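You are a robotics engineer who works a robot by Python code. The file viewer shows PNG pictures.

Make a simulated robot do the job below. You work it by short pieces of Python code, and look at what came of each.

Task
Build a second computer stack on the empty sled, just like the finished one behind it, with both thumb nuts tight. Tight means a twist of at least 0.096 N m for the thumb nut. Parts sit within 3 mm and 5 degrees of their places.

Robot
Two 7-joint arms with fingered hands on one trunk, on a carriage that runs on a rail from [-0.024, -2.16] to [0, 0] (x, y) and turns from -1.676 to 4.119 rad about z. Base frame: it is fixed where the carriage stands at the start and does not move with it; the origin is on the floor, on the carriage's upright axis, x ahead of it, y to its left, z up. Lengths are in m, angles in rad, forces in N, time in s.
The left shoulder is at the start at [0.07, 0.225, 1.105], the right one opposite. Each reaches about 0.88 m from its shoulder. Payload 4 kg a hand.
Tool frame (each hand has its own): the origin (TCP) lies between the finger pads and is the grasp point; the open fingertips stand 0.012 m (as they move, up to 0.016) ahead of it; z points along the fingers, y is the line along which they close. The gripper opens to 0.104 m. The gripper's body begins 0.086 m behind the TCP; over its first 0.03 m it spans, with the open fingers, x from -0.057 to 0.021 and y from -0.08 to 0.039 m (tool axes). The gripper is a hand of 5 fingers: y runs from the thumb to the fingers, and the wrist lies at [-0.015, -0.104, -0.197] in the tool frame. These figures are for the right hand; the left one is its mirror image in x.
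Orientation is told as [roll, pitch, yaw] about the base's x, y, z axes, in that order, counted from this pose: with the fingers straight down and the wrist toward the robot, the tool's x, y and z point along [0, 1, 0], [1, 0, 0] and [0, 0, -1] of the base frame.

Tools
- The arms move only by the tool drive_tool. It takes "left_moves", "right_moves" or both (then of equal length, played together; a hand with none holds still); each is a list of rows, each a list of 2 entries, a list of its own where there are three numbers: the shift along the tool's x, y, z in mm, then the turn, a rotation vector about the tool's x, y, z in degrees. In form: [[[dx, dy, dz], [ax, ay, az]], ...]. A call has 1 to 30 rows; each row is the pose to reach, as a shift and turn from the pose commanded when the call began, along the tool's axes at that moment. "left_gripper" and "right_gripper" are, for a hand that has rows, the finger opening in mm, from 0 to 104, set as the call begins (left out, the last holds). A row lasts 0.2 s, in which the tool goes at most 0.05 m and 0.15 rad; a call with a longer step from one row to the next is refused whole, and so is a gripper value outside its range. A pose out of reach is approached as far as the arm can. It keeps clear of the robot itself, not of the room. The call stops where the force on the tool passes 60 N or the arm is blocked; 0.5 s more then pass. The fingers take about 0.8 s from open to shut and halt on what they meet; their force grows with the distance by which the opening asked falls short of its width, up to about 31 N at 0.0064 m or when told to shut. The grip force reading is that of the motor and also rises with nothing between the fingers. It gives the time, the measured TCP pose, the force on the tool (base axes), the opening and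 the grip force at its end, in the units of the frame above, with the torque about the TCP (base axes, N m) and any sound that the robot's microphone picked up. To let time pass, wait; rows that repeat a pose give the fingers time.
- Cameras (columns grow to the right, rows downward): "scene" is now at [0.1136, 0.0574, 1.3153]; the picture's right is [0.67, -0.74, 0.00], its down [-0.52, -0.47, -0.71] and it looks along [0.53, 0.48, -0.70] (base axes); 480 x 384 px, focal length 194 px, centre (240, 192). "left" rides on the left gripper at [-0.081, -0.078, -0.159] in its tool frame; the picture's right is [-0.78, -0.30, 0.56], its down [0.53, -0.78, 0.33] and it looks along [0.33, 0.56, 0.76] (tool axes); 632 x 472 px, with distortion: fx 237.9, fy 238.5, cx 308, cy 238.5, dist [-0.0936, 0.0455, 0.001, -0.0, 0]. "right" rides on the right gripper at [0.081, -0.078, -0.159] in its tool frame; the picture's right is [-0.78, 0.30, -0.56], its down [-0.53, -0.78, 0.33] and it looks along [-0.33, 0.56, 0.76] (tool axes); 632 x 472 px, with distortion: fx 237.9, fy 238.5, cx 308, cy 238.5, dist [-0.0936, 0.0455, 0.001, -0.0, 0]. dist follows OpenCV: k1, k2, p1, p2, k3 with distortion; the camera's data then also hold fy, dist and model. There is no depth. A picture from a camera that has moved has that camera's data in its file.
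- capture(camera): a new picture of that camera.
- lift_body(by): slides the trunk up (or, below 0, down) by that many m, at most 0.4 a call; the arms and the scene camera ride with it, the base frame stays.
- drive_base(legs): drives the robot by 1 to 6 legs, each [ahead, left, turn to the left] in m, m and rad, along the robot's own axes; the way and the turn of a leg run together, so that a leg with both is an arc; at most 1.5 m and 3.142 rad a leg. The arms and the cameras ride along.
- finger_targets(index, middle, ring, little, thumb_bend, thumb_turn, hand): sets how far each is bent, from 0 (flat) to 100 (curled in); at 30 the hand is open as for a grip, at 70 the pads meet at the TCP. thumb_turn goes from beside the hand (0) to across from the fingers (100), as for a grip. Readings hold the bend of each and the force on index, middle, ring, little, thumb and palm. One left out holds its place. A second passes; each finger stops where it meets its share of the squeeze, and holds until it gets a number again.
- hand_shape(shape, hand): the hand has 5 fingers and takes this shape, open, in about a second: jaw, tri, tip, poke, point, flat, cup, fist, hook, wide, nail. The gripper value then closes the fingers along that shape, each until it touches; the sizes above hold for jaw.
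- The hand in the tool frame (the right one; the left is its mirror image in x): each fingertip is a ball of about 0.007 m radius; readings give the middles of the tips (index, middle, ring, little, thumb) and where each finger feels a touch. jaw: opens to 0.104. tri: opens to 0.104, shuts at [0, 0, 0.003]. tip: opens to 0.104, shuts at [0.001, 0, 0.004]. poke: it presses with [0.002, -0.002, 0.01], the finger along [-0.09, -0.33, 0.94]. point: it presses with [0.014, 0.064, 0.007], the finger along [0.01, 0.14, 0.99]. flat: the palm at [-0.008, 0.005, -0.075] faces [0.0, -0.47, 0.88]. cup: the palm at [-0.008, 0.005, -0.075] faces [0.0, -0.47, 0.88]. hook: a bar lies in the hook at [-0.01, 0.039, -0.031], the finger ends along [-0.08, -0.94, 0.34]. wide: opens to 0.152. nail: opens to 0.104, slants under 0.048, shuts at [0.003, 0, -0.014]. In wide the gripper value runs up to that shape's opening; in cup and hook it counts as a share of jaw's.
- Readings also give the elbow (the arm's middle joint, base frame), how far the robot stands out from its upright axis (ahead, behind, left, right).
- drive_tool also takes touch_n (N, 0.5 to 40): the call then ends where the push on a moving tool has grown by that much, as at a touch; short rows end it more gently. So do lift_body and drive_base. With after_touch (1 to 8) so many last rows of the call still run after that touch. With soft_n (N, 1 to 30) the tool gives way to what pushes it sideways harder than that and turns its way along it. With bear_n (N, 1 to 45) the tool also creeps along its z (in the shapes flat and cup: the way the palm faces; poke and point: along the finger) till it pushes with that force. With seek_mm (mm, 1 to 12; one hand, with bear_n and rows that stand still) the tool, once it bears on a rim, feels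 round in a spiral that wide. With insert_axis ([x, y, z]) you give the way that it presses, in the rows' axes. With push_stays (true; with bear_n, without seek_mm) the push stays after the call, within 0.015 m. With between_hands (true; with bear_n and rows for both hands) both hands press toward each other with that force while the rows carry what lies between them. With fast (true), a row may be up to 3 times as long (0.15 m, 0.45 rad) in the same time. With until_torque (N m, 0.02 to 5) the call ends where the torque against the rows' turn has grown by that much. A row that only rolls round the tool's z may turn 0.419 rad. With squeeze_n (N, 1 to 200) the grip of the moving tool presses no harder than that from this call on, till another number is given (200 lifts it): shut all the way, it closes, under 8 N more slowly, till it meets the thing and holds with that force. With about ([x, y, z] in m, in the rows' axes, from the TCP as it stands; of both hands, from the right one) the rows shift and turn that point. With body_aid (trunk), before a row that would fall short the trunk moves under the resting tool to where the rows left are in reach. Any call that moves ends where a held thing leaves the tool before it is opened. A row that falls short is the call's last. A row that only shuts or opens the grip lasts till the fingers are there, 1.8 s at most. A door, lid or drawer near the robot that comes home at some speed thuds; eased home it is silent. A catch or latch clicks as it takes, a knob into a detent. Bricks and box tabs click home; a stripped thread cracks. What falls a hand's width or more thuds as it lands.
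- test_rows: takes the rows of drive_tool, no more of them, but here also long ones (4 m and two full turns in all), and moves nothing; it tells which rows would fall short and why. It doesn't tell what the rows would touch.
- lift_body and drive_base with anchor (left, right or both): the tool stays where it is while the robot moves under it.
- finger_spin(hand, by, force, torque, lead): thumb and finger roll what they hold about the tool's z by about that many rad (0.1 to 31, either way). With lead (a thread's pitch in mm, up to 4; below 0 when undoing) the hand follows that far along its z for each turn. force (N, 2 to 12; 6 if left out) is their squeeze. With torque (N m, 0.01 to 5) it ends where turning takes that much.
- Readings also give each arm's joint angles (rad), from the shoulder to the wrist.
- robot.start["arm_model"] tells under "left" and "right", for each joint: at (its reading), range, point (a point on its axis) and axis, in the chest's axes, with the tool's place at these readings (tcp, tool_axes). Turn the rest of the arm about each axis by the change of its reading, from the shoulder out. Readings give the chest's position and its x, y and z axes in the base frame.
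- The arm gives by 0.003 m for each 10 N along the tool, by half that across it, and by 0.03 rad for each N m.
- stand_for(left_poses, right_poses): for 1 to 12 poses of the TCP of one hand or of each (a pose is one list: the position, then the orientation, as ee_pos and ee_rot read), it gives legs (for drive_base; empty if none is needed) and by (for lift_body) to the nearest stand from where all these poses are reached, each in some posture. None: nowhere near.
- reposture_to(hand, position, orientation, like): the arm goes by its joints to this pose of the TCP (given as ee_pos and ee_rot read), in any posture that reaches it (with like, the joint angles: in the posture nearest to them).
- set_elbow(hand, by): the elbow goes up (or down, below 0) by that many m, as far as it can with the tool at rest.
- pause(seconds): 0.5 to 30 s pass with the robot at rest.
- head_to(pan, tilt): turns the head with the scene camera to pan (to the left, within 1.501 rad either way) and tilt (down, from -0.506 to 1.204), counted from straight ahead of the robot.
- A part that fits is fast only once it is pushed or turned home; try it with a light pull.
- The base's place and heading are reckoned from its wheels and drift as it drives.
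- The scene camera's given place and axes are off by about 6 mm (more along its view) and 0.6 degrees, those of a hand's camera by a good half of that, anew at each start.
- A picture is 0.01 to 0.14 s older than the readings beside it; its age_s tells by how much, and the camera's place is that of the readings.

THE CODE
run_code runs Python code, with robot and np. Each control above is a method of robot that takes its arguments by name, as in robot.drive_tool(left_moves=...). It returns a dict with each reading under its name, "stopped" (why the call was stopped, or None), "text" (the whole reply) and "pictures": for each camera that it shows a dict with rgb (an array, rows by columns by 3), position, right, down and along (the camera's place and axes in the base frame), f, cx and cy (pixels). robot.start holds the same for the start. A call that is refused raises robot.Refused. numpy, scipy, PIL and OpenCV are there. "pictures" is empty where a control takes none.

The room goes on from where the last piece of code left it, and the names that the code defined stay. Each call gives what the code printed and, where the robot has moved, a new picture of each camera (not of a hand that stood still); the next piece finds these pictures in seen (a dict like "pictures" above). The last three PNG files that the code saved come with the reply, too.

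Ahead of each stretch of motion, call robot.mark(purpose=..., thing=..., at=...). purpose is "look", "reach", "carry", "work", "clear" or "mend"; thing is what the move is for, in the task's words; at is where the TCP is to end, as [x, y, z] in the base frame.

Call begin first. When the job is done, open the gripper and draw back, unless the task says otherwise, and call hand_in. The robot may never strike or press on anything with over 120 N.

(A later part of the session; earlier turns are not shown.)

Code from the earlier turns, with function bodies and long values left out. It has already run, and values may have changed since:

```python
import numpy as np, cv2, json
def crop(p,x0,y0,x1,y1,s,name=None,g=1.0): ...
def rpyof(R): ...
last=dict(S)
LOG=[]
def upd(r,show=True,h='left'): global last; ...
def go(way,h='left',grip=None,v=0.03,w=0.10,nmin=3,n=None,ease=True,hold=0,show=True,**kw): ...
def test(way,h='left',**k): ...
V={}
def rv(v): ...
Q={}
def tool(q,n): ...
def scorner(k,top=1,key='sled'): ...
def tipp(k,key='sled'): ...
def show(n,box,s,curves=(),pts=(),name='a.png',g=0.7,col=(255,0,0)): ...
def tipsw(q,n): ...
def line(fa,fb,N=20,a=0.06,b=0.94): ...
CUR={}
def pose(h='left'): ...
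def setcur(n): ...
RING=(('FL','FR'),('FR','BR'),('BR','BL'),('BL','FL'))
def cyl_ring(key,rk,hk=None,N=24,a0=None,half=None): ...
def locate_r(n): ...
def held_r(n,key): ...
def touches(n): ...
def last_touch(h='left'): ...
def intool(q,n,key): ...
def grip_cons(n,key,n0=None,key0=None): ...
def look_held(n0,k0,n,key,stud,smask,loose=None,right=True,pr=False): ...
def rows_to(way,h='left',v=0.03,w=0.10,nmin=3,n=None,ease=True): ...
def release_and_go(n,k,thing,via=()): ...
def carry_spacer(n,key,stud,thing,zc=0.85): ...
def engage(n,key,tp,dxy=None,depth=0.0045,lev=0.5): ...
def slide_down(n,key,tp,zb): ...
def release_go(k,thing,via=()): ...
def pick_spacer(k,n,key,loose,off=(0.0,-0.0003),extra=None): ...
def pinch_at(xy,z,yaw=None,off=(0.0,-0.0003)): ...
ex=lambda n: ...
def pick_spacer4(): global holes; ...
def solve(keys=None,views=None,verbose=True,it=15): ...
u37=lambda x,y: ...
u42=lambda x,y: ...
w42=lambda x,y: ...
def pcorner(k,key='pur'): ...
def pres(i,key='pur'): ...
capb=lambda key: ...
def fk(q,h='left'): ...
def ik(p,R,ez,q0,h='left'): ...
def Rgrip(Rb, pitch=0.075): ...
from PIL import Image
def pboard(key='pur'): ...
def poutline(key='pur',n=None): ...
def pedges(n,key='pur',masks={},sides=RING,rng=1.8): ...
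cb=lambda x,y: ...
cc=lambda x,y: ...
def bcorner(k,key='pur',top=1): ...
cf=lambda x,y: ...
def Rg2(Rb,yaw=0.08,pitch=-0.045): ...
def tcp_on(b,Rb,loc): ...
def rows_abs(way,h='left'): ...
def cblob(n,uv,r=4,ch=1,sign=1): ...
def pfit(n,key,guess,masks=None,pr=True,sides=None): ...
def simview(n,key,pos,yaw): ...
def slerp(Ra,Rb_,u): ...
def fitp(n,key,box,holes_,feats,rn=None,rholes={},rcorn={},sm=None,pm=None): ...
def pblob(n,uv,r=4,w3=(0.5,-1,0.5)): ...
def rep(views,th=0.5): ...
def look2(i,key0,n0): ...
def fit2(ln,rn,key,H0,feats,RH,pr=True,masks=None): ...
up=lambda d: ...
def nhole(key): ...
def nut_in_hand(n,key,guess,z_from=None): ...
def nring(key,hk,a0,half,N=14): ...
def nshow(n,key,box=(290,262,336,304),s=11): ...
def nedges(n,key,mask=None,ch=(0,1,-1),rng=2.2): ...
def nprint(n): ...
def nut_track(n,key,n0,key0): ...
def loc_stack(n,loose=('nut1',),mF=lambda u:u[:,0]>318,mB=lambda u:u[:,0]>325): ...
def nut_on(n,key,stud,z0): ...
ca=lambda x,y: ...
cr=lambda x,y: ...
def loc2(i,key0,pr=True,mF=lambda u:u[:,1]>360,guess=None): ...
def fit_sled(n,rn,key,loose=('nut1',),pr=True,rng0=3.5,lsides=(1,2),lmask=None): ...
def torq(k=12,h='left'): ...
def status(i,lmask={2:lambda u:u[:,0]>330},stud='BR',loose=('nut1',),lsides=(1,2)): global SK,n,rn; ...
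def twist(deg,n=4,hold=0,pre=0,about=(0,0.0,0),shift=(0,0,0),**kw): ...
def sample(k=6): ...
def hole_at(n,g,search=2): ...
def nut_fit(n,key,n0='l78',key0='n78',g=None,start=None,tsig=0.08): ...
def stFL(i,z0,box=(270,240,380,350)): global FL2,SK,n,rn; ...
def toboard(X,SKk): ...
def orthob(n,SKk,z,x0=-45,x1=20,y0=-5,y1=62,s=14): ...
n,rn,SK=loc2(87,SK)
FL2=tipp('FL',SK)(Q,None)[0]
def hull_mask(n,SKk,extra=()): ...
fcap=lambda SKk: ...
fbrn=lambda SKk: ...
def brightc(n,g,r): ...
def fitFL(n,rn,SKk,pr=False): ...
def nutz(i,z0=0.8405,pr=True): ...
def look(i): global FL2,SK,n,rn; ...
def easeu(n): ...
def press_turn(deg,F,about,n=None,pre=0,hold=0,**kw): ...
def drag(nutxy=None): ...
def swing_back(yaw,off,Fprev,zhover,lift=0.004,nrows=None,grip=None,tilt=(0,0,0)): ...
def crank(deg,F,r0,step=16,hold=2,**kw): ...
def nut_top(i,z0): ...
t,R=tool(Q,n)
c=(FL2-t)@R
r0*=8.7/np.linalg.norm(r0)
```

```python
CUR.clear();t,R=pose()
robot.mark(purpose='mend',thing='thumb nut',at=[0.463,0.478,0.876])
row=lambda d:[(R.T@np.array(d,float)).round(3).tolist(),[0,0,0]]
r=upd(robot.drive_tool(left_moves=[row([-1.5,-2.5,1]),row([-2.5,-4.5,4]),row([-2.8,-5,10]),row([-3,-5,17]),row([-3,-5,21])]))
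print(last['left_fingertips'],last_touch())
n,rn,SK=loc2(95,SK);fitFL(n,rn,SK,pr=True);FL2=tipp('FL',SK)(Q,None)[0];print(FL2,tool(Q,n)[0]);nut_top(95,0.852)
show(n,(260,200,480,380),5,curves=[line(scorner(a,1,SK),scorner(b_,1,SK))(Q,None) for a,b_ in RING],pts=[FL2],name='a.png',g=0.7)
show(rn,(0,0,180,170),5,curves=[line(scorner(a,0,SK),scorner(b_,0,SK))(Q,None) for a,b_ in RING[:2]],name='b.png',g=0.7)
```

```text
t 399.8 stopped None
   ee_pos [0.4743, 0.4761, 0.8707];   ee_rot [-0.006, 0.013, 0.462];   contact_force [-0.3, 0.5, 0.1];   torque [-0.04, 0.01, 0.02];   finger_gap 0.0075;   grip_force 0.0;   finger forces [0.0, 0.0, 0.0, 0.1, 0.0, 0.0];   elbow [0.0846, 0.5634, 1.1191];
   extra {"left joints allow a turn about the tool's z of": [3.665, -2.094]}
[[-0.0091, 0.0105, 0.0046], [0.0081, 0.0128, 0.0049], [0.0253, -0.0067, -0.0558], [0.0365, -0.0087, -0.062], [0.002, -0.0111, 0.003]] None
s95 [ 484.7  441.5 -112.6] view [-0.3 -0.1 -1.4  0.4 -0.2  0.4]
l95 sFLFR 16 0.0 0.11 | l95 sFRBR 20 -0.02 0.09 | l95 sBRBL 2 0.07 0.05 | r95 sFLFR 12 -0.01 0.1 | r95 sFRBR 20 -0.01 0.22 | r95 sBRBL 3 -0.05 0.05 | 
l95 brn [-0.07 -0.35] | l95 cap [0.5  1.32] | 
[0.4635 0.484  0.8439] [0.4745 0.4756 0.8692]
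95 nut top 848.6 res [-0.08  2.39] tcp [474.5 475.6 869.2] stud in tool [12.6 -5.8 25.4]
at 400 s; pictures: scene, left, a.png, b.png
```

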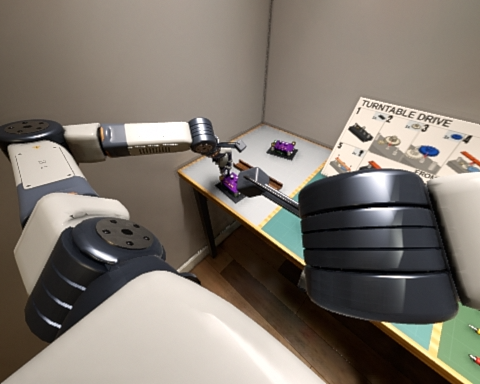

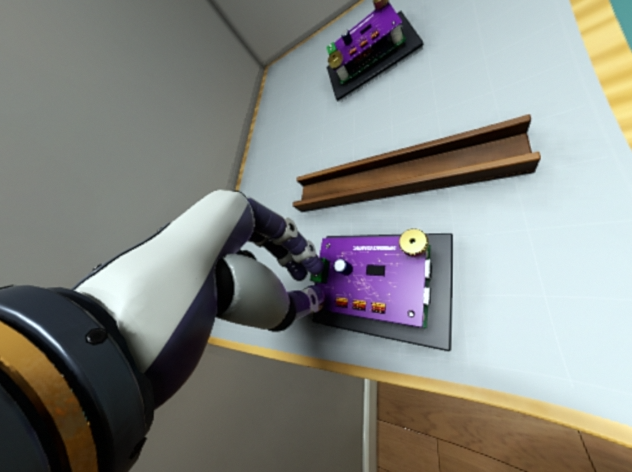

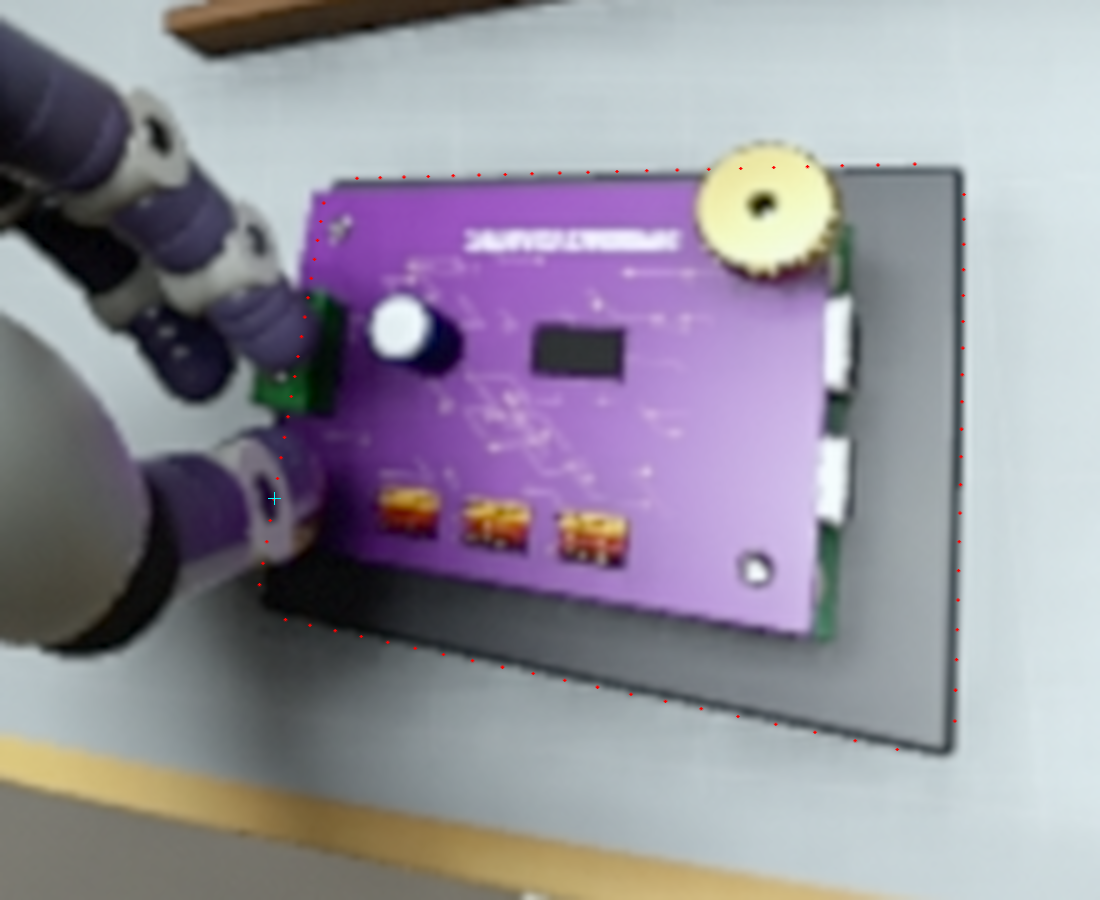

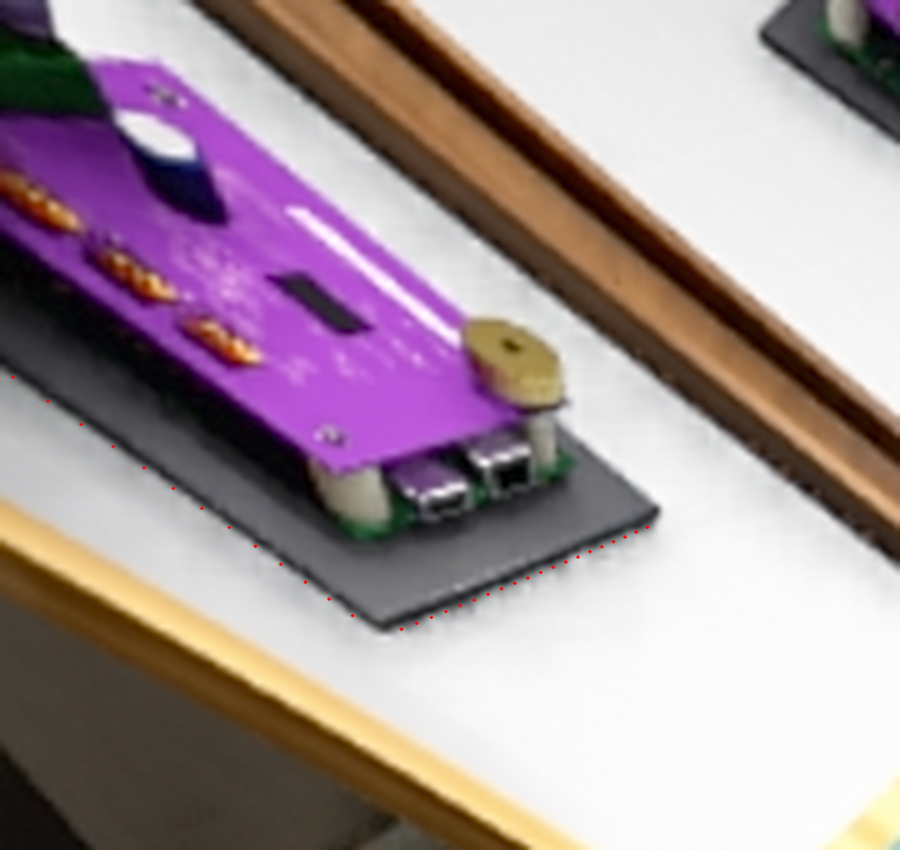

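```python
setcur('l95');t,R=tool(Q,'l95')
OFF=(-0.0003,0.0062);Y1=1.70
p1,R1=pinch_at(FL2[:2],0.8675,Y1,off=OFF)
way=[((t+p1)/2+[0,0,0.002],slerp(R,R1,0.5)),(p1,R1)]
test(way,n=14)
r=go(way,n=14)
look(96);nut_top(96,0.852);print(last['left_joint angles'],last['left_fingertips'])
show(n,(270,240,380,350),9,pts=[FL2,tipsw(Q,n)],curves=[cyl_ring('n96','nutr','nuth')(Q,n)],name='a.png',g=0.5)
crop(V[rn],0,0,140,140,7,'b.png',0.7)
```

```text
every row is in reach
left fingertips at the last pose, as now bent (base frame): [[0.472, 0.488, 0.865], [0.455, 0.489, 0.864], [0.441, 0.467, 0.925], [0.43, 0.464, 0.931], [0.465, 0.466, 0.866]]
t 402.8 stopped None
   ee_pos [0.4642, 0.477, 0.8696];   ee_rot [0.0, -0.002, 1.696];   contact_force [0.1, 0.0, -0.3];   torque [0.01, -0.02, 0.0];   finger_gap 0.0073;   grip_force 0.2;   finger forces [0.0, 0.0, 0.0, 0.0, 0.1, 0.0];   elbow [0.1864, 0.5392, 1.0584];
   extra {"left joints allow a turn about the tool's z of": [4.887, -0.873]}
s96 [ 485.3  441.7 -114.8] view [-0.4 -0.2 -1.2  0.1  0.5  0.8]
tcp [464.2 476.4 868.6] [ 0.001 -0.002  1.696] stud in tool [-0.9  7.8 24.8]
96 nut top 848.6 res [-0.13  2.2 ] tcp [464.2 476.4 868.6] stud in tool [-0.9  7.8 24.8]
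[1.094, 1.23, -1.134, 1.883, 0.902, -2.018, 2.185] [[-0.0091, 0.0105, 0.0046], [0.0085, 0.0096, 0.0042], [0.0253, -0.0067, -0.0558], [0.0365, -0.0087, -0.062], [-0.0005, -0.0107, 0.0028]]
at 403 s; pictures: scene, left, a.png, b.png
```

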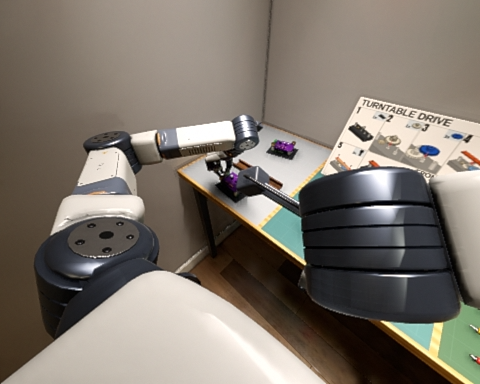

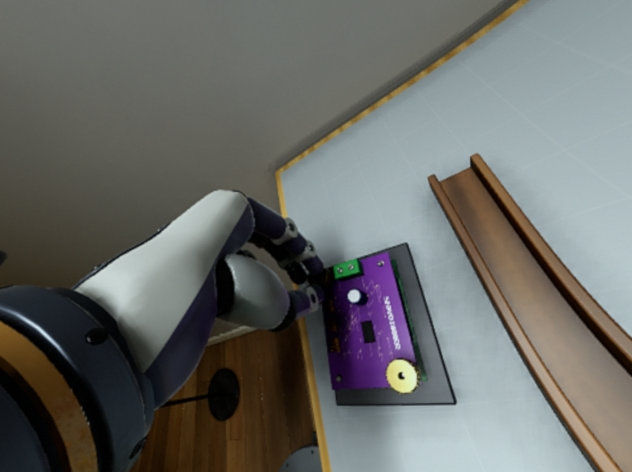

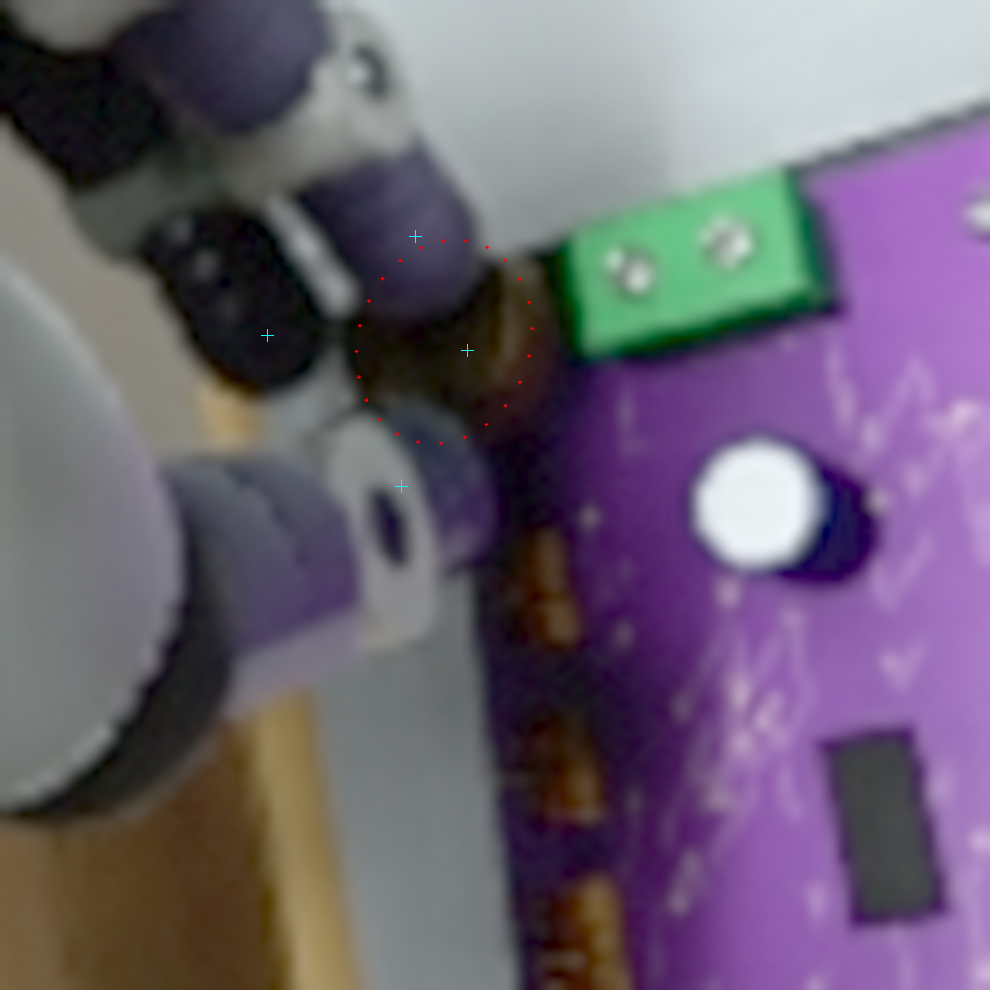

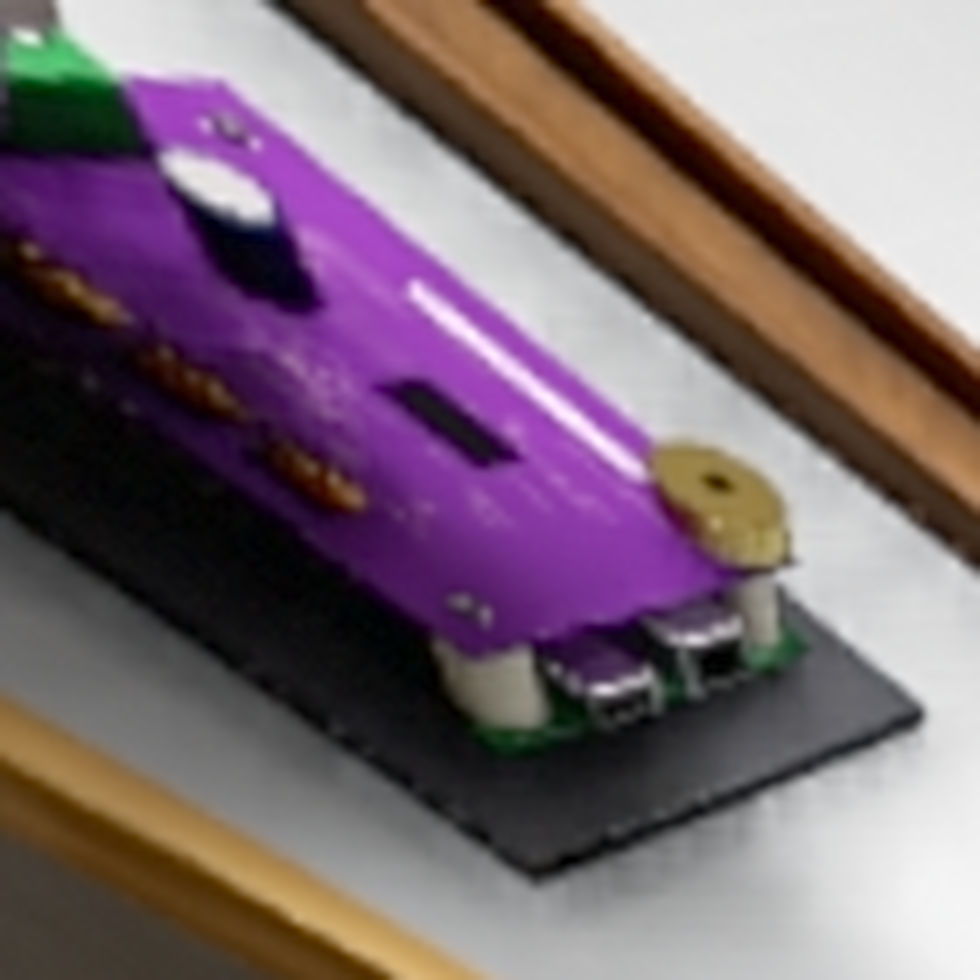

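```python
robot.mark(purpose='work',thing='thumb nut',at=[0.4645,0.477,0.862])
r=upd(robot.drive_tool(left_moves=[[[-0.5,0.3,0],[0,0,0]]]*6,bear_n=12))
look(97);drag();print(last['left_fingertips'])
```

```text
t 404.1 stopped None
   ee_pos [0.4646, 0.4778, 0.8647];   ee_rot [-0.013, -0.011, 1.698];   contact_force [-0.3, 1.9, 13.6];   torque [0.16, -0.01, 0.03];   finger_gap 0.0064;   grip_force 0.0;   finger forces [11.4, 2.1, 0.0, 0.0, 0.0, 0.0];   elbow [0.1899, 0.5384, 1.057];
   extra {'left_mean force': [-0.28, 1.79, 9.84], 'left_touch': [[-0.005, 0.0113, 0.0115], [0.0099, 0.0086, 0.0112], None, None, None], 'right_mean force': [-0.13, -0.09, -0.31], "left joints allow a turn about the tool's z of": [4.887, -0.873]}
s97 [ 485.6  441.9 -115.1] view [-0.2  0.2 -0.9  0.2  0.7  1.2]
tcp [465.5 478.  863.1] [-0.011 -0.011  1.7  ] stud in tool [ 0.4  6.3 19.3]
F tool [-0.06  1.92 -9.82]  finger0 R=7.4 z=851.6 Ft=1.37 Fr=1.34 finger1 R=9.7 z=851.9 Ft=-1.88 Fr=0.39 torque 0.03
[[-0.0076, 0.0091, 0.0043], [0.0085, 0.0096, 0.0042], [0.0253, -0.0067, -0.0558], [0.0365, -0.0087, -0.062], [-0.0005, -0.0107, 0.0028]]
at 404 s; pictures: scene, left
```

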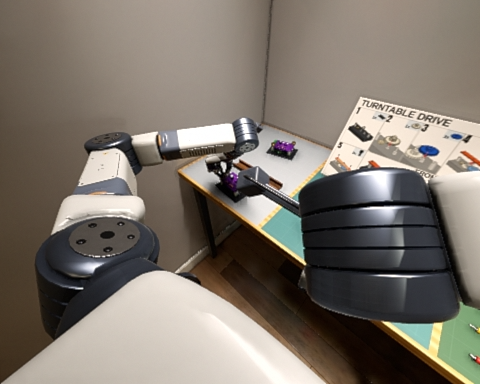

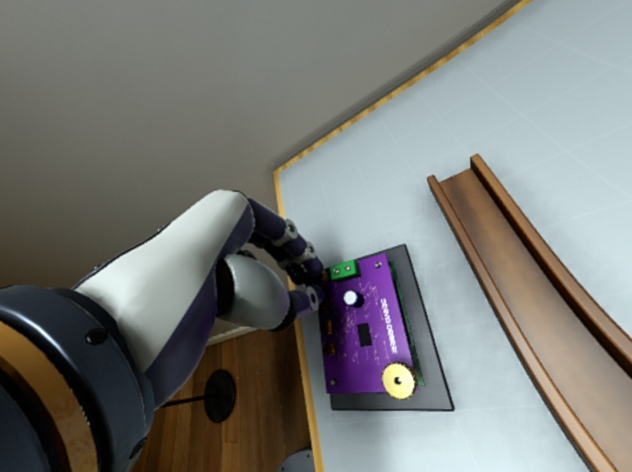

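```python
IDX=[98];HIST=[]
def nlook(pr=False):
    global n,rn,SK,FL2
    import io,contextlib
    i=IDX[0];IDX[0]+=1
    with contextlib.redirect_stdout(io.StringIO()):
        n,rn,SK=loc2(i,SK);fitFL(n,rn,SK)
    FL2=tipp('FL',SK)(Q,None)[0];t,R=tool(Q,n);return t,R,(FL2-t)@R
def quiet(f,*a,**k):
    import io,contextlib
    with contextlib.redirect_stdout(io.StringIO()): return f(*a,**k)
def stroke(F=13,yend=0.27,pre=0,guard=0.10):
    t,R=tool(Q,n);c=(FL2-t)@R;s0=Q[SK].copy()
    deg=np.degrees(rpyof(R)[2]-yend)
    r=quiet(press_turn,deg,F,(c[0],c[1],0),pre=pre,until_torque=guard)
    t,R,c=nlook();tc=last_touch() or [None]*5
    print(f"t={r['time_s']} stop={r['stopped']} heard={r.get('heard')} yaw={rpyof(R)[2]:.2f} tcpz={t[2]*1000:.1f} fk={r['left_ee_pos'][2]*1000:.1f} F={r['left_contact_force']} Tz={r['left_torque'][2]} ff={r['left_finger forces'][:5]} stud={(c[:2]*1000).round(1)} sled={(Q[SK]*1000).round(1)}")
    print('    touch',[None if x is None else (np.array(x)*1000).round(1).tolist() for x in tc],'elbow',r['left_elbow'])
    ok=r['stopped'] is None and np.hypot(*r['left_contact_force'][:2])<7.5 and any(x is not None and x[2]>0.0098 for x in tc[:2]) and np.linalg.norm((Q[SK]-s0)[:2])<0.002 and tc[4] is None
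    HIST.append((r['time_s'],t[2],r['left_torque'][2]));return ok,t[2]
def back(z,F=13,yaw=1.62,off=(-0.0002,0.0072)):
    quiet(swing_back,yaw,off,F,z+0.003)
    t,R,c=nlook();print(f'    back: stud={(c*1000).round(1)} z={t[2]*1000:.1f} q={last["left_joint angles"]}',last_touch())
    return c
ok,z=stroke()
for k in range(2):
    if not ok: break
    c=back(z)
    if abs(c[0])>0.0016 or not 0.005<c[1]<0.0095: break
    ok,z=stroke(pre=3)
show(n,(270,240,380,350),9,pts=[FL2,tipsw(Q,n)],name='a.png',g=0.5)
```

```text
t=407.2 stop=None heard=None yaw=0.27 tcpz=863.2 fk=864.8 F=[-0.8, 2.5, 13.5] Tz=0.01 ff=[11.6, 2.0, 0.0, 0.0, 0.1] stud=[0.  5.6] sled=[ 485.1  442.  -113.4]
    touch [[-5.5, 11.3, 11.2], [9.2, 7.3, 11.3], None, None, None] elbow [0.0544, 0.5638, 1.1333]
    back: stud=[-0.7  8.4 19.6] z=863.5 q=[1.038, 1.237, -1.089, 1.899, 0.869, -1.986, 2.108] [[-0.0073, 0.0106, 0.0125], None, None, None, None]
t=414.1 stop=None heard=None yaw=0.28 tcpz=863.2 fk=865.0 F=[-0.5, 2.2, 13.8] Tz=0.0 ff=[13.9, 0.0, 0.0, 0.1, 0.0] stud=[-1.2  7.4] sled=[ 485.2  442.7 -113.3]
    touch [[-5.9, 11.5, 12.1], None, None, None, None] elbow [0.0569, 0.5661, 1.1353]
    back: stud=[-0.9  8.4 19.5] z=863.4 q=[1.009, 1.239, -1.051, 1.908, 0.86, -1.99, 2.096] None
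t=420.9 stop=None heard=None yaw=0.28 tcpz=862.9 fk=864.0 F=[-1.2, 2.0, 12.3] Tz=0.0 ff=[10.5, 1.1, 0.0, 0.0, 0.1] stud=[-1.3  7.3] sled=[ 485.3  441.2 -113.5]
    touch [[-5.5, 11.1, 11.2], [6.2, 8.1, 12.4], None, None, None] elbow [0.0544, 0.5641, 1.1356]
at 421 s; pictures: scene, left, a.png
```

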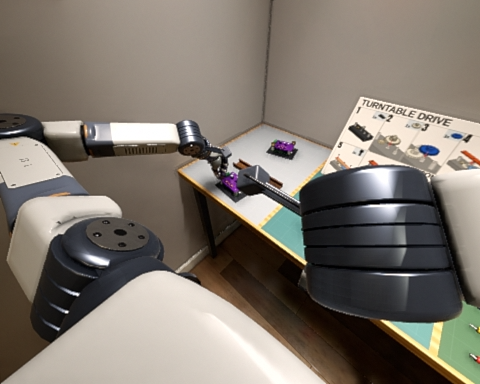

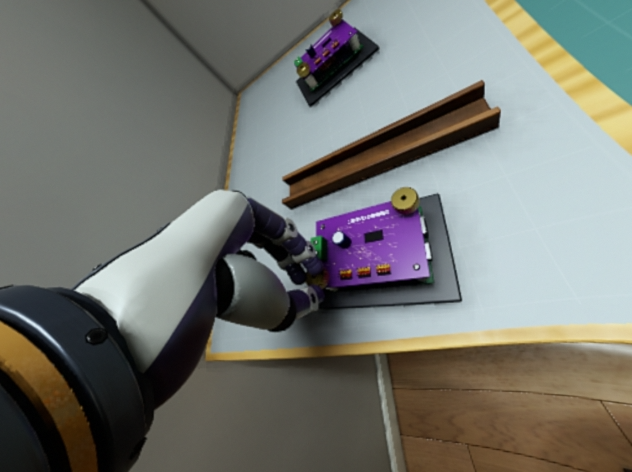

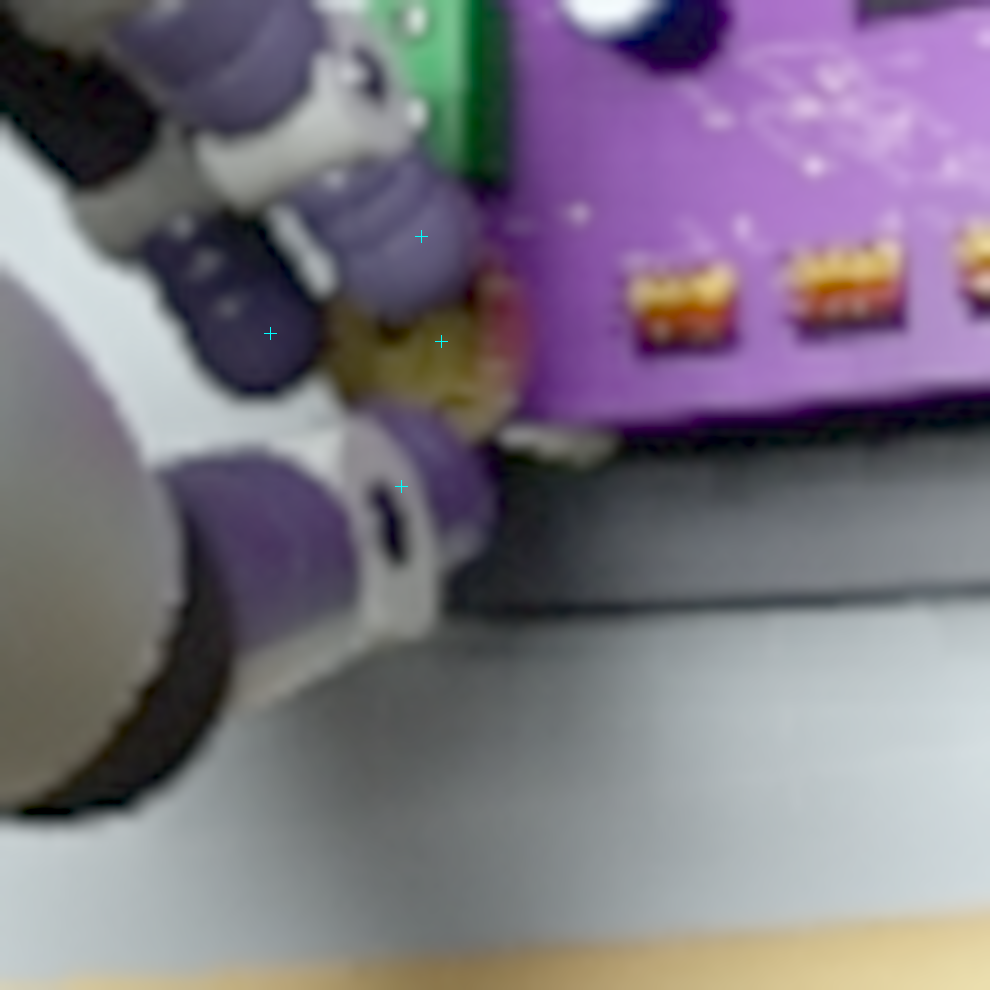

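```python
print(HIST if 'HIST' in globals() else None)
print({k:np.round(v,4) for k,v in Q.items() if not k.startswith(('v_','s','n1','n9','n8','n7'))})
Image.fromarray(V[n]['rgb'] if 'rgb' in V[n] else V[n]['f32'].astype(np.uint8)).resize((1264,944),Image.LANCZOS).save('a.png')
Image.fromarray(V[rn]['f32'].astype(np.uint8)).resize((1264,944),Image.LANCZOS).save('b.png')
```

```text
[(407.2, np.float64(0.8632096989223554), 0.01), (414.1, np.float64(0.8632110906681847), 0.0), (420.9, np.float64(0.8628602413270214), 0.0)]
{'m_left': array([-0.0003, -0.0002,  0.0045, -0.0014, -0.0003, -0.0071]), 'm_right': array([ 0.0062, -0.0062, -0.0084, -0.0016,  0.0073, -0.0075]), 'zt': array([0.8008]), 'pat': array([0.0259, 0.0399]), 'hexh': array([0.0051]), 'grn': array([ 0.5943,  0.3629,  0.8225, -0.0022, -0.0003, -0.062 ]), 'gdim': array([0.034 , 0.0481]), 'rh': array([0.0025]), 'nuth': array([0.0126]), 'nut1': array([0.4486, 0.317 ]), 'nut2': array([0.5405, 0.2798]), 'chip': array([-0.0029,  0.0058,  0.0013]), 'fsled': array([0.825 , 0.4473, 0.2334]), 'hs': array([ 0.6817,  0.293 ,  0.    , -0.8879]), 'hsd': array([0.0057, 0.0121]), 'g_sm': array([-0.0055, -0.0185,  0.0005]), 'g_pad0': array([-0.0253, -0.0149,  0.0006]), 'g_padd': array([0.005]), 'g4': array([ 0.6005,  0.3554,  0.8399,  0.0713, -0.5532, -0.2566]), 'g5': array([ 0.5973,  0.3567,  0.8221, -0.0001,  0.0006, -0.2044]), 'hd1': array([ 0.0319, -0.0201,  0.0087]), 'hd2': array([ 0.0229, -0.0195,  0.    ]), 'hd3': array([0.0325, 0.0302, 0.0076]), 'g7': array([ 0.5959,  0.3579,  0.8614,  0.0179,  0.3002, -0.1935]), 'rs': array([0.0018]), 'g6': array([ 0.5982,  0.3567,  0.8224,  0.0007,  0.0103, -0.2035]), 'pA': array([-0.017 , -0.0032, -0.0498, -0.0305,  0.0078]), 'pB': array([ 0.0035,  0.0176, -0.0498, -0.0304,  0.0127]),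 'g9': array([ 0.48  ,  0.459 ,  0.8581,  0.0026,  0.0269, -0.0326]), 'eb': array([-0.1783]), 'g10': array([ 0.4821,  0.4609,  0.8488, -0.0018,  0.0035, -0.0225]), 'g11': array([ 0.4822,  0.4607,  0.8409, -0.0139,  0.0044, -0.0305]), 'g13': array([ 0.4822,  0.4607,  0.8321,  0.1182,  0.1763, -0.0156]), 'gs': array([ 0.4816,  0.4604,  0.8152,  0.0001,  0.0007, -0.017 ]), 'bar': array([0.0146, 0.0032]), 'hs2': array([ 0.588 ,  0.2702,  0.    , -0.8233]), 'hsw': array([0.0129]), 'k17': array([ 0.589 ,  0.2691,  0.8011,  0.0018,  0.0044, -0.808 ]), 'k18': array([ 0.5848,  0.2715,  0.8321,  0.0072,  0.0114, -0.8576]), 'k19': array([ 0.4779,  0.4647,  0.8246,  0.0011,  0.0014, -1.5759]), 'k20': array([ 0.4801,  0.4673,  0.8211,  0.0006,  0.0021, -1.5962]), 'k21': array([ 0.4784,  0.4659,  0.8179,  0.0074, -0.0011, -1.5986]), 'k22': array([ 0.479 ,  0.4658,  0.8174,  0.0095, -0.0058, -1.6053]), 'nutr': array([0.01]), 'pur': array([ 0.7012,  0.5567,  0.8099,  0.0086, -0.278 , -0.0997]), 'pdim': array([0.0341, 0.0481]), 'p_chip': array([ 0.0045, -0.0098,  0.0012]), 'p_cap': array([0.0037, 0.0162, 0.0149]), 'p_ta': array([0.005 , 0.0403, 0.0132]), 'p_tb': array([-0.0052,  0.0405,  0.0139]), 'p_r0': array([-0.0248, -0.016 ,  0.0028]), 'p_rd': array([0.016]), 'blk': array([0.0002, 0.0404, 0.0109, 0.0057, 0.012 ]), 'fin': array([ 0.8208,  0.4453,  0.8371,  0.    , -0.0003,  0.2371]), 'u47': array([ 0.6998,  0.556 ,  0.8101,  0.0045, -0.2684, -0.095 ]), 'u48': array([ 0.4854,  0.4787,  0.8727, -0.0161, -0.0314,  0.0061]), 'u49': array([ 0.4807,  0.4603,  0.8477,  0.0142,  0.0133, -0.0445]), 'u50': array([ 0.4822,  0.4603,  0.842 ,  0.0078, -0.0027, -0.033 ]), 'u51': array([ 0.4821,  0.4607,  0.8372,  0.0128,  0.0008, -0.0164]), 'u52': array([ 0.4824,  0.4603,  0.8372,  0.0285, -0.0154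, -0.0276]), 'n55': array([ 0.5404,  0.2803,  0.8008, -0.0001, -0.    , -0.    ]), 'n56': array([ 0.5075,  0.419 ,  0.8584, -0.0026, -0.0024,  0.0944]), 'nlow': array([0.0035]), 'n54': array([0.5405, 0.2798, 0.8008, 0.    , 0.    , 0.    ]), 'n57': array([0.5073, 0.4188, 0.8456, 0.0044, 0.003 , 0.1013]), 'n58': array([0.5067, 0.4195, 0.8454, 0.0053, 0.0036, 0.1021]), 'n59': array([ 0.5067,  0.4198,  0.8396,  0.    ,  0.    , -0.    ]), 'n60': array([0.5067, 0.4198, 0.8388, 0.    , 0.    , 0.    ]), 'n61': array([ 0.5066,  0.4198,  0.8363,  0.    ,  0.    , -0.    ]), 'n62': array([ 0.5112,  0.399 ,  0.8373,  0.    , -0.    , -0.    ]), 'n63': array([ 0.5111,  0.3994,  0.8365, -0.    ,  0.    ,  0.    ]), 'n64': array([ 0.5112,  0.3993,  0.837 ,  0.    , -0.    ,  0.    ]), 'n69': array([ 0.5108,  0.3958,  0.8367,  0.    , -0.    ,  0.    ]), 'brz': array([0.8511]), 'capS': array([0.0037, 0.0163, 0.0496])}
at 421 s; pictures: a.png, b.png
```

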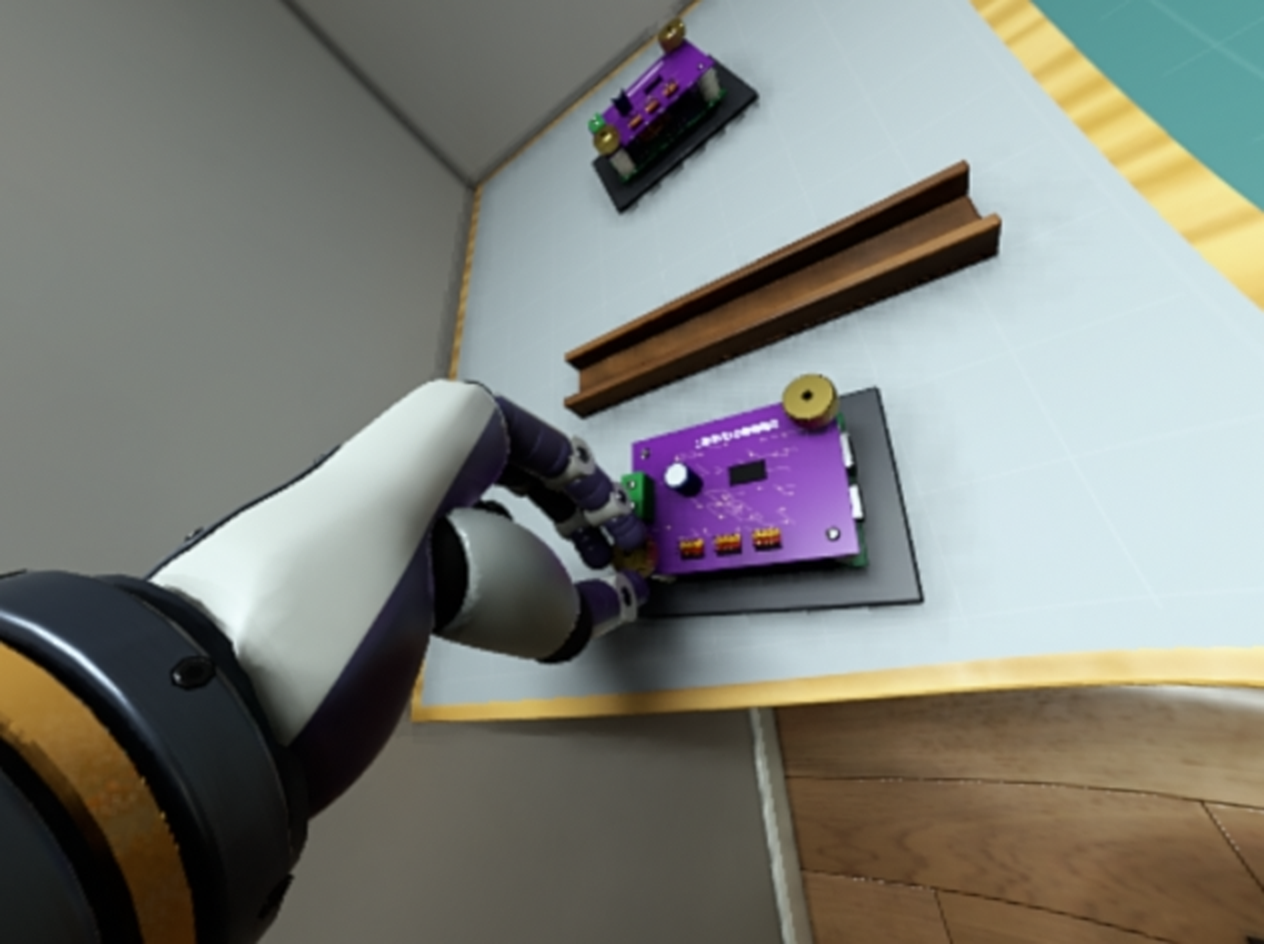

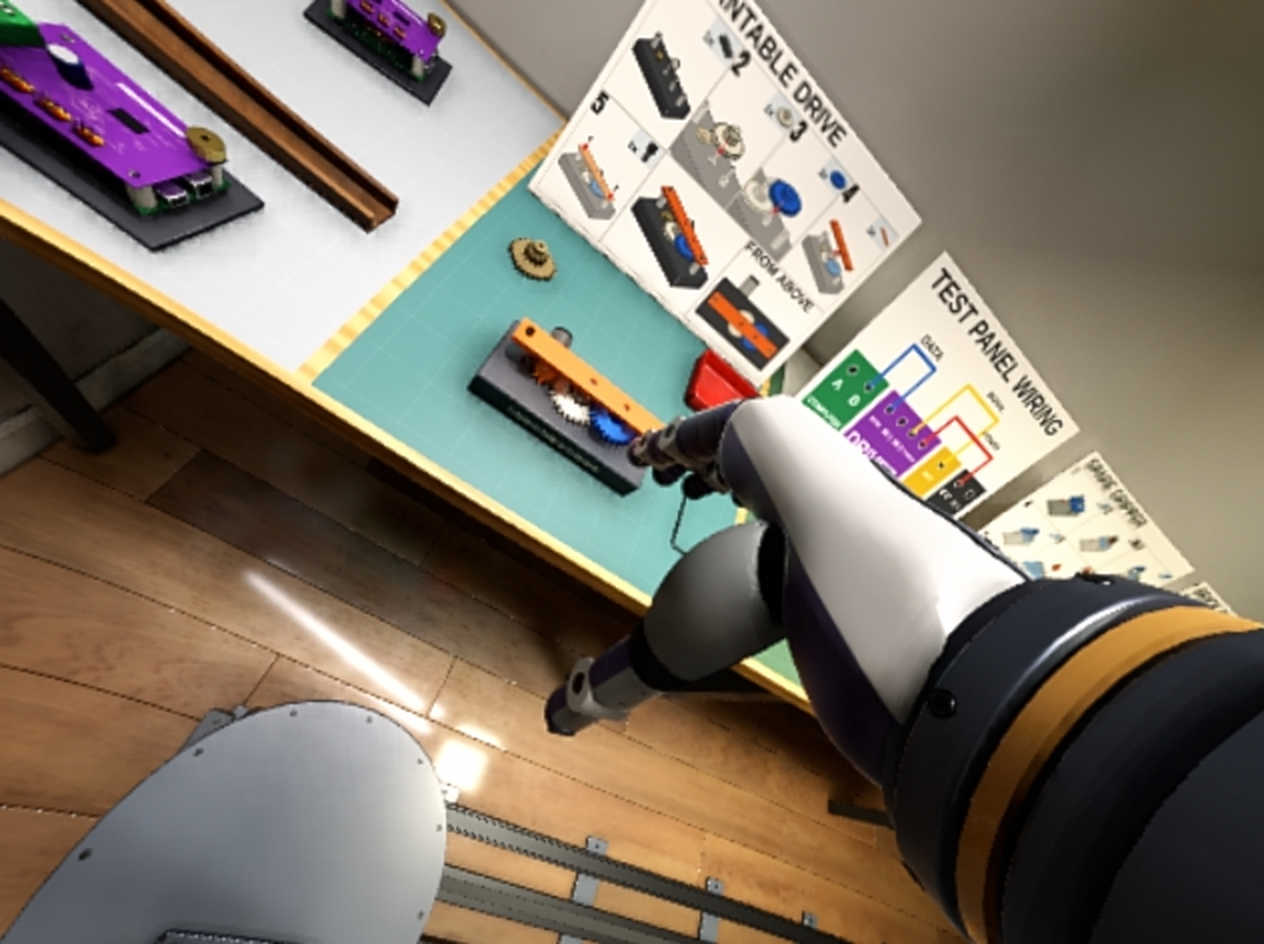

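```python
for deg in (60,90,120,150):
    r=robot.test_rows(left_moves=[[[0,0,0],[0,0,deg*(i+1)/10]] for i in range(10)]);print(deg,r['text'])
for r in LOG[-14:]:
    print(r['time_s'],r['left_ee_pos'],r['left_ee_rot'],r['left_contact_force'],r['left_torque'],r['left_finger forces'][:5],r['left_joint angles'],r['left_elbow'],r.get('left_touch'))
print(robot.start['arm_model']['left'])
```

```text
60 every row is in reach
left fingertips at the last pose, as now bent (base frame): [[0.457, 0.47, 0.852], [0.469, 0.482, 0.852], [0.469, 0.506, 0.912], [0.476, 0.514, 0.918], [0.448, 0.491, 0.853]]
90 every row is in reach
left fingertips at the last pose, as now bent (base frame): [[0.45, 0.471, 0.852], [0.467, 0.476, 0.852], [0.479, 0.496, 0.912], [0.489, 0.5, 0.918], [0.453, 0.494, 0.853]]
120 every row is in reach
left fingertips at the last pose, as now bent (base frame): [[0.445, 0.475, 0.852], [0.462, 0.471, 0.852], [0.483, 0.483, 0.912], [0.493, 0.482, 0.918], [0.459, 0.494, 0.853]]
150 every row is in reach
left fingertips at the last pose, as now bent (base frame): [[0.443, 0.482, 0.852], [0.455, 0.469, 0.852], [0.479, 0.47, 0.912], [0.488, 0.463, 0.918], [0.464, 0.491, 0.853]]
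382.1 [0.4795, 0.479, 0.8659] [0.0, 0.002, 1.602] [0.9, -0.1, -0.1] [0.0, -0.02, -0.01] [0.0, 0.1, 0.1, 0.0, 0.0] [0.925, 1.187, -0.927, 1.855, 0.789, -2.005, 2.028] [0.1896, 0.5315, 1.0372] None
383.5 [0.4803, 0.4799, 0.8641] [-0.002, -0.001, 1.602] [0.0, 1.2, 5.4] [0.04, 0.01, 0.02] [0.1, 5.6, 0.0, 0.0, 0.1] [0.92, 1.187, -0.927, 1.854, 0.784, -1.998, 2.03] [0.1887, 0.5342, 1.0345] [None, [0.0071, 0.007, 0.0115], None, None, None]
386.3 [0.4782, 0.4801, 0.8659] [0.004, -0.006, 0.385] [-2.4, -0.6, 8.5] [0.08, -0.02, 0.03] [0.0, 8.6, 0.1, 0.0, 0.0] [0.763, 1.606, -0.946, 2.018, 0.958, -0.991, 1.025] [0.084, 0.5646, 1.1171] [None, [0.0084, 0.007, 0.0124], None, None, None]
389.5 [0.479, 0.4781, 0.8657] [0.007, 0.004, 1.596] [-0.2, -0.8, 0.1] [-0.05, 0.0, -0.01] [0.0, 0.1, 0.0, 0.1, 0.1] [0.892, 1.175, -0.887, 1.852, 0.773, -2.014, 2.009] [0.1905, 0.5319, 1.034] None
392.7 [0.4771, 0.4793, 0.8642] [0.001, -0.006, 0.466] [-4.6, -0.6, 16.8] [0.13, -0.04, 0.01] [0.0, 16.7, 0.0, 0.0, 0.1] [0.717, 1.587, -0.902, 2.023, 0.915, -1.047, 1.121] [0.0855, 0.5672, 1.1171] [None, [0.008, 0.0069, 0.0112], None, None, None]
398.3 [0.4739, 0.4727, 0.8582] [-0.01, 0.007, 0.455] [-8.2, -12.4, 14.4] [-0.02, -0.01, -0.04] [7.5, 10.1, 0.1, 0.1, 5.9] [0.703, 1.583, -0.902, 2.025, 0.922, -1.031, 1.122] [0.0892, 0.5662, 1.1153] [[-0.0052, 0.0129, 0.0084], [0.0051, 0.0036, 0.009], None, None, [0.0048, -0.0105, 0.0058]]
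399.8 [0.4743, 0.4761, 0.8707] [-0.006, 0.013, 0.462] [-0.3, 0.5, 0.1] [-0.04, 0.01, 0.02] [0.0, 0.0, 0.0, 0.1, 0.0] [0.721, 1.599, -0.878, 2.042, 0.955, -1.07, 1.105] [0.0846, 0.5634, 1.1191] None
402.8 [0.4642, 0.477, 0.8696] [0.0, -0.002, 1.696] [0.1, 0.0, -0.3] [0.01, -0.02, 0.0] [0.0, 0.0, 0.0, 0.0, 0.1] [1.094, 1.23, -1.134, 1.883, 0.902, -2.018, 2.185] [0.1864, 0.5392, 1.0584] None
404.1 [0.4646, 0.4778, 0.8647] [-0.013, -0.011, 1.698] [-0.3, 1.9, 13.6] [0.16, -0.01, 0.03] [11.4, 2.1, 0.0, 0.0, 0.0] [1.079, 1.227, -1.138, 1.876, 0.883, -2.002, 2.196] [0.1899, 0.5384, 1.057] [[-0.005, 0.0113, 0.0115], [0.0099, 0.0086, 0.0112], None, None, None]
407.2 [0.4586, 0.4825, 0.8648] [0.003, -0.018, 0.27] [-0.8, 2.5, 13.5] [0.03, -0.16, 0.01] [11.6, 2.0, 0.0, 0.0, 0.1] [0.937, 1.696, -1.164, 2.053, 1.014, -0.853, 0.895] [0.0544, 0.5638, 1.1333] [[-0.0055, 0.0113, 0.0112], [0.0092, 0.0073, 0.0113], None, None, None]
410.6 [0.4649, 0.4771, 0.8645] [0.014, -0.001, 1.617] [1.4, 1.1, 4.4] [0.05, -0.05, 0.01] [4.3, 0.0, 0.0, 0.1, 0.0] [1.038, 1.237, -1.089, 1.899, 0.869, -1.986, 2.108] [0.1863, 0.5403, 1.0552] [[-0.0073, 0.0106, 0.0125], None, None, None, None]
414.1 [0.4573, 0.4842, 0.865] [-0.003, 0.006, 0.277] [-0.5, 2.2, 13.8] [0.0, -0.15, 0.0] [13.9, 0.0, 0.0, 0.1, 0.0] [0.892, 1.693, -1.114, 2.04, 1.056, -0.867, 0.873] [0.0569, 0.5661, 1.1353] [[-0.0059, 0.0115, 0.0121], None, None, None, None]
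417.3 [0.4642, 0.4753, 0.8641] [0.011, 0.004, 1.61] [-0.1, 0.4, 0.3] [0.0, 0.0, 0.01] [0.0, 0.0, 0.0, 0.1, 0.0] [1.009, 1.239, -1.051, 1.908, 0.86, -1.99, 2.096] [0.1837, 0.5424, 1.0545] None
420.9 [0.4568, 0.4833, 0.864] [0.006, -0.004, 0.276] [-1.2, 2.0, 12.3] [-0.03, -0.12, 0.0] [10.5, 1.1, 0.0, 0.0, 0.1] [0.853, 1.7, -1.082, 2.049, 1.037, -0.86, 0.892] [0.0544, 0.5641, 1.1356] [[-0.0055, 0.0111, 0.0112], [0.0062, 0.0081, 0.0124], None, None, None]
{'at': [0.60441, 1.38771, 0.28641, 1.88042, 1.46555, -1.85668, 0.26442], 'range': [[-1.15192, 2.96706], [-0.40143, 2.56563], [-2.56563, 2.56563], [0.03491, 2.51327], [-2.86234, 2.86234], [-2.00713, 2.00713], [-3.00197, 3.00197]], 'point': [[0.07, 0.155, 0.0], [0.07, 0.225, 0.0], [0.0805, 0.3253, -0.0153], [0.1178, 0.5603, -0.0354], [0.182, 0.5537, 0.0465], [0.306, 0.4992, 0.2168], [0.3391, 0.4992, 0.1729]], 'axis': [[0.0, -1.0, 0.0], [0.8228, 0.0, 0.5683], [-0.1035, -0.9833, 0.1498], [0.7685, -0.1746, -0.6156], [-0.5699, 0.2506, -0.7826], [-0.2085, -0.9653, -0.1572], [-0.6018, 0.0, 0.7986]], 'slides': [False, False, False, False, False, False, False], 'tcp': [0.4104, 0.4842, 0.0196], 'tool_axes': [[-0.0002, 1.0, -0.0001], [1.0, 0.0002, 0.0], [0.0, -0.0001, -1.0]]}
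at 421 s; pictures: scene
```

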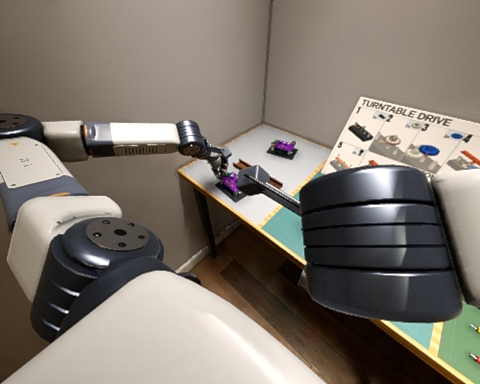

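```python
q=np.array(last['left_joint angles'])
for yaw in np.arange(0.28,-2.0,-0.25):
    p,R=pinch_at(FL2[:2],0.863,yaw,off=(0,0.008))
    q,e,pts=ik(p,R,1.135,q)
    camp=p+R@np.array([-0.081,-0.078,-0.159])
    print(round(yaw,2),q.round(2),round(e,4),'elbow',pts[3].round(3),'w5',pts[4].round(3),'w6',pts[5].round(3),'w7',pts[6].round(3),'cam',camp.round(3))
print([ (r['time_s'],r['left_ee_rot'][2],r['stands out']) for r in LOG if r['left_ee_rot'][2]<-0.2][:20])
print(last['stands out'])
```

```text
0.28 [ 0.79  1.71 -1.01  2.06  1.05 -0.87  0.9 ] 0.0 elbow [0.056 0.564 1.135] w5 [0.155 0.546 1.111] w6 [0.352 0.467 1.06 ] w7 [0.384 0.476 1.016] cam [0.404 0.382 1.022]
0.03 [ 0.9   1.73 -1.12  1.99  1.29 -0.73  0.47] 0.0 elbow [0.047 0.564 1.135] w5 [0.148 0.555 1.111] w6 [0.351 0.495 1.06 ] w7 [0.384 0.496 1.016] cam [0.381 0.4   1.022]
-0.22 [ 0.88  1.73 -1.11  1.9   1.62 -0.69 -0.04] 0.0 elbow [0.049 0.564 1.135] w5 [0.15  0.564 1.111] w6 [0.358 0.523 1.06 ] w7 [0.39  0.516 1.016] cam [0.363 0.423 1.022]
-0.47 [ 0.73  1.7  -0.96  1.79  1.93 -0.74 -0.52] 0.0 elbow [0.059 0.564 1.135] w5 [0.161 0.572 1.112] w6 [0.371 0.548 1.06 ] w7 [0.4   0.533 1.016] cam [0.351 0.45  1.022]
-0.72 [ 0.33  1.68 -0.57  1.67  2.16 -0.87 -0.92] 0.0 elbow [0.078 0.564 1.135] w5 [0.178 0.579 1.112] w6 [0.39  0.569 1.06 ] w7 [0.414 0.547 1.016] cam [0.346 0.48  1.022]
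-0.97 [ 2.4   1.54 -2.57  1.55  2.19 -1.09 -1.17] 0.0005 elbow [0.097 0.564 1.111] w5 [0.198 0.585 1.095] w6 [0.413 0.585 1.06 ] w7 [0.432 0.558 1.016] cam [0.349 0.509 1.022]
-1.22 [ 2.27  1.41 -2.53  1.43  2.38 -1.2  -1.48] 0.0 elbow [0.13  0.559 1.135] w5 [0.229 0.584 1.113] w6 [0.44  0.594 1.06 ] w7 [0.451 0.563 1.016] cam [0.358 0.537 1.022]
-1.47 [ 2.03  1.34 -2.3   1.32  2.41 -1.36 -1.71] 0.0 elbow [0.159 0.552 1.135] w5 [0.257 0.58  1.113] w6 [0.468 0.597 1.06 ] w7 [0.471 0.564 1.016] cam [0.375 0.561 1.022]
-1.72 [ 1.91  1.26 -2.2   1.22  2.4  -1.52 -1.91] 0.0 elbow [0.188 0.543 1.135] w5 [0.286 0.572 1.114] w6 [0.496 0.593 1.06 ] w7 [0.491 0.56  1.016] cam [0.397 0.581 1.022]
-1.97 [ 1.85  1.18 -2.15  1.14  2.37 -1.65 -2.12] 0.0 elbow [0.214 0.532 1.135] w5 [0.312 0.561 1.114] w6 [0.522 0.581 1.06 ] w7 [0.509 0.551 1.016] cam [0.423 0.594 1.022]
[(12.5, -0.202, [0.67, 0.228, 0.535, 2.382]), (32.2, -0.884, [0.746, 0.228, 0.479, 2.382]), (34.5, -0.823, [0.648, 0.228, 0.532, 2.382]), (35.8, -0.821, [0.649, 0.228, 0.529, 2.382]), (36.8, -0.821, [0.649, 0.228, 0.529, 2.382]), (38.1, -0.871, [0.646, 0.228, 0.533, 2.382]), (41.5, -1.598, [0.539, 0.228, 0.626, 2.382]), (42.5, -1.615, [0.541, 0.228, 0.628, 2.382]), (43.9, -1.605, [0.539, 0.228, 0.627, 2.382]), (44.8, -1.605, [0.539, 0.228, 0.627, 2.382]), (45.5, -1.606, [0.539, 0.228, 0.627, 2.382])]
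[0.505, 0.228, 0.628, 2.382]
at 421 s; pictures: none, as the robot has not moved
```

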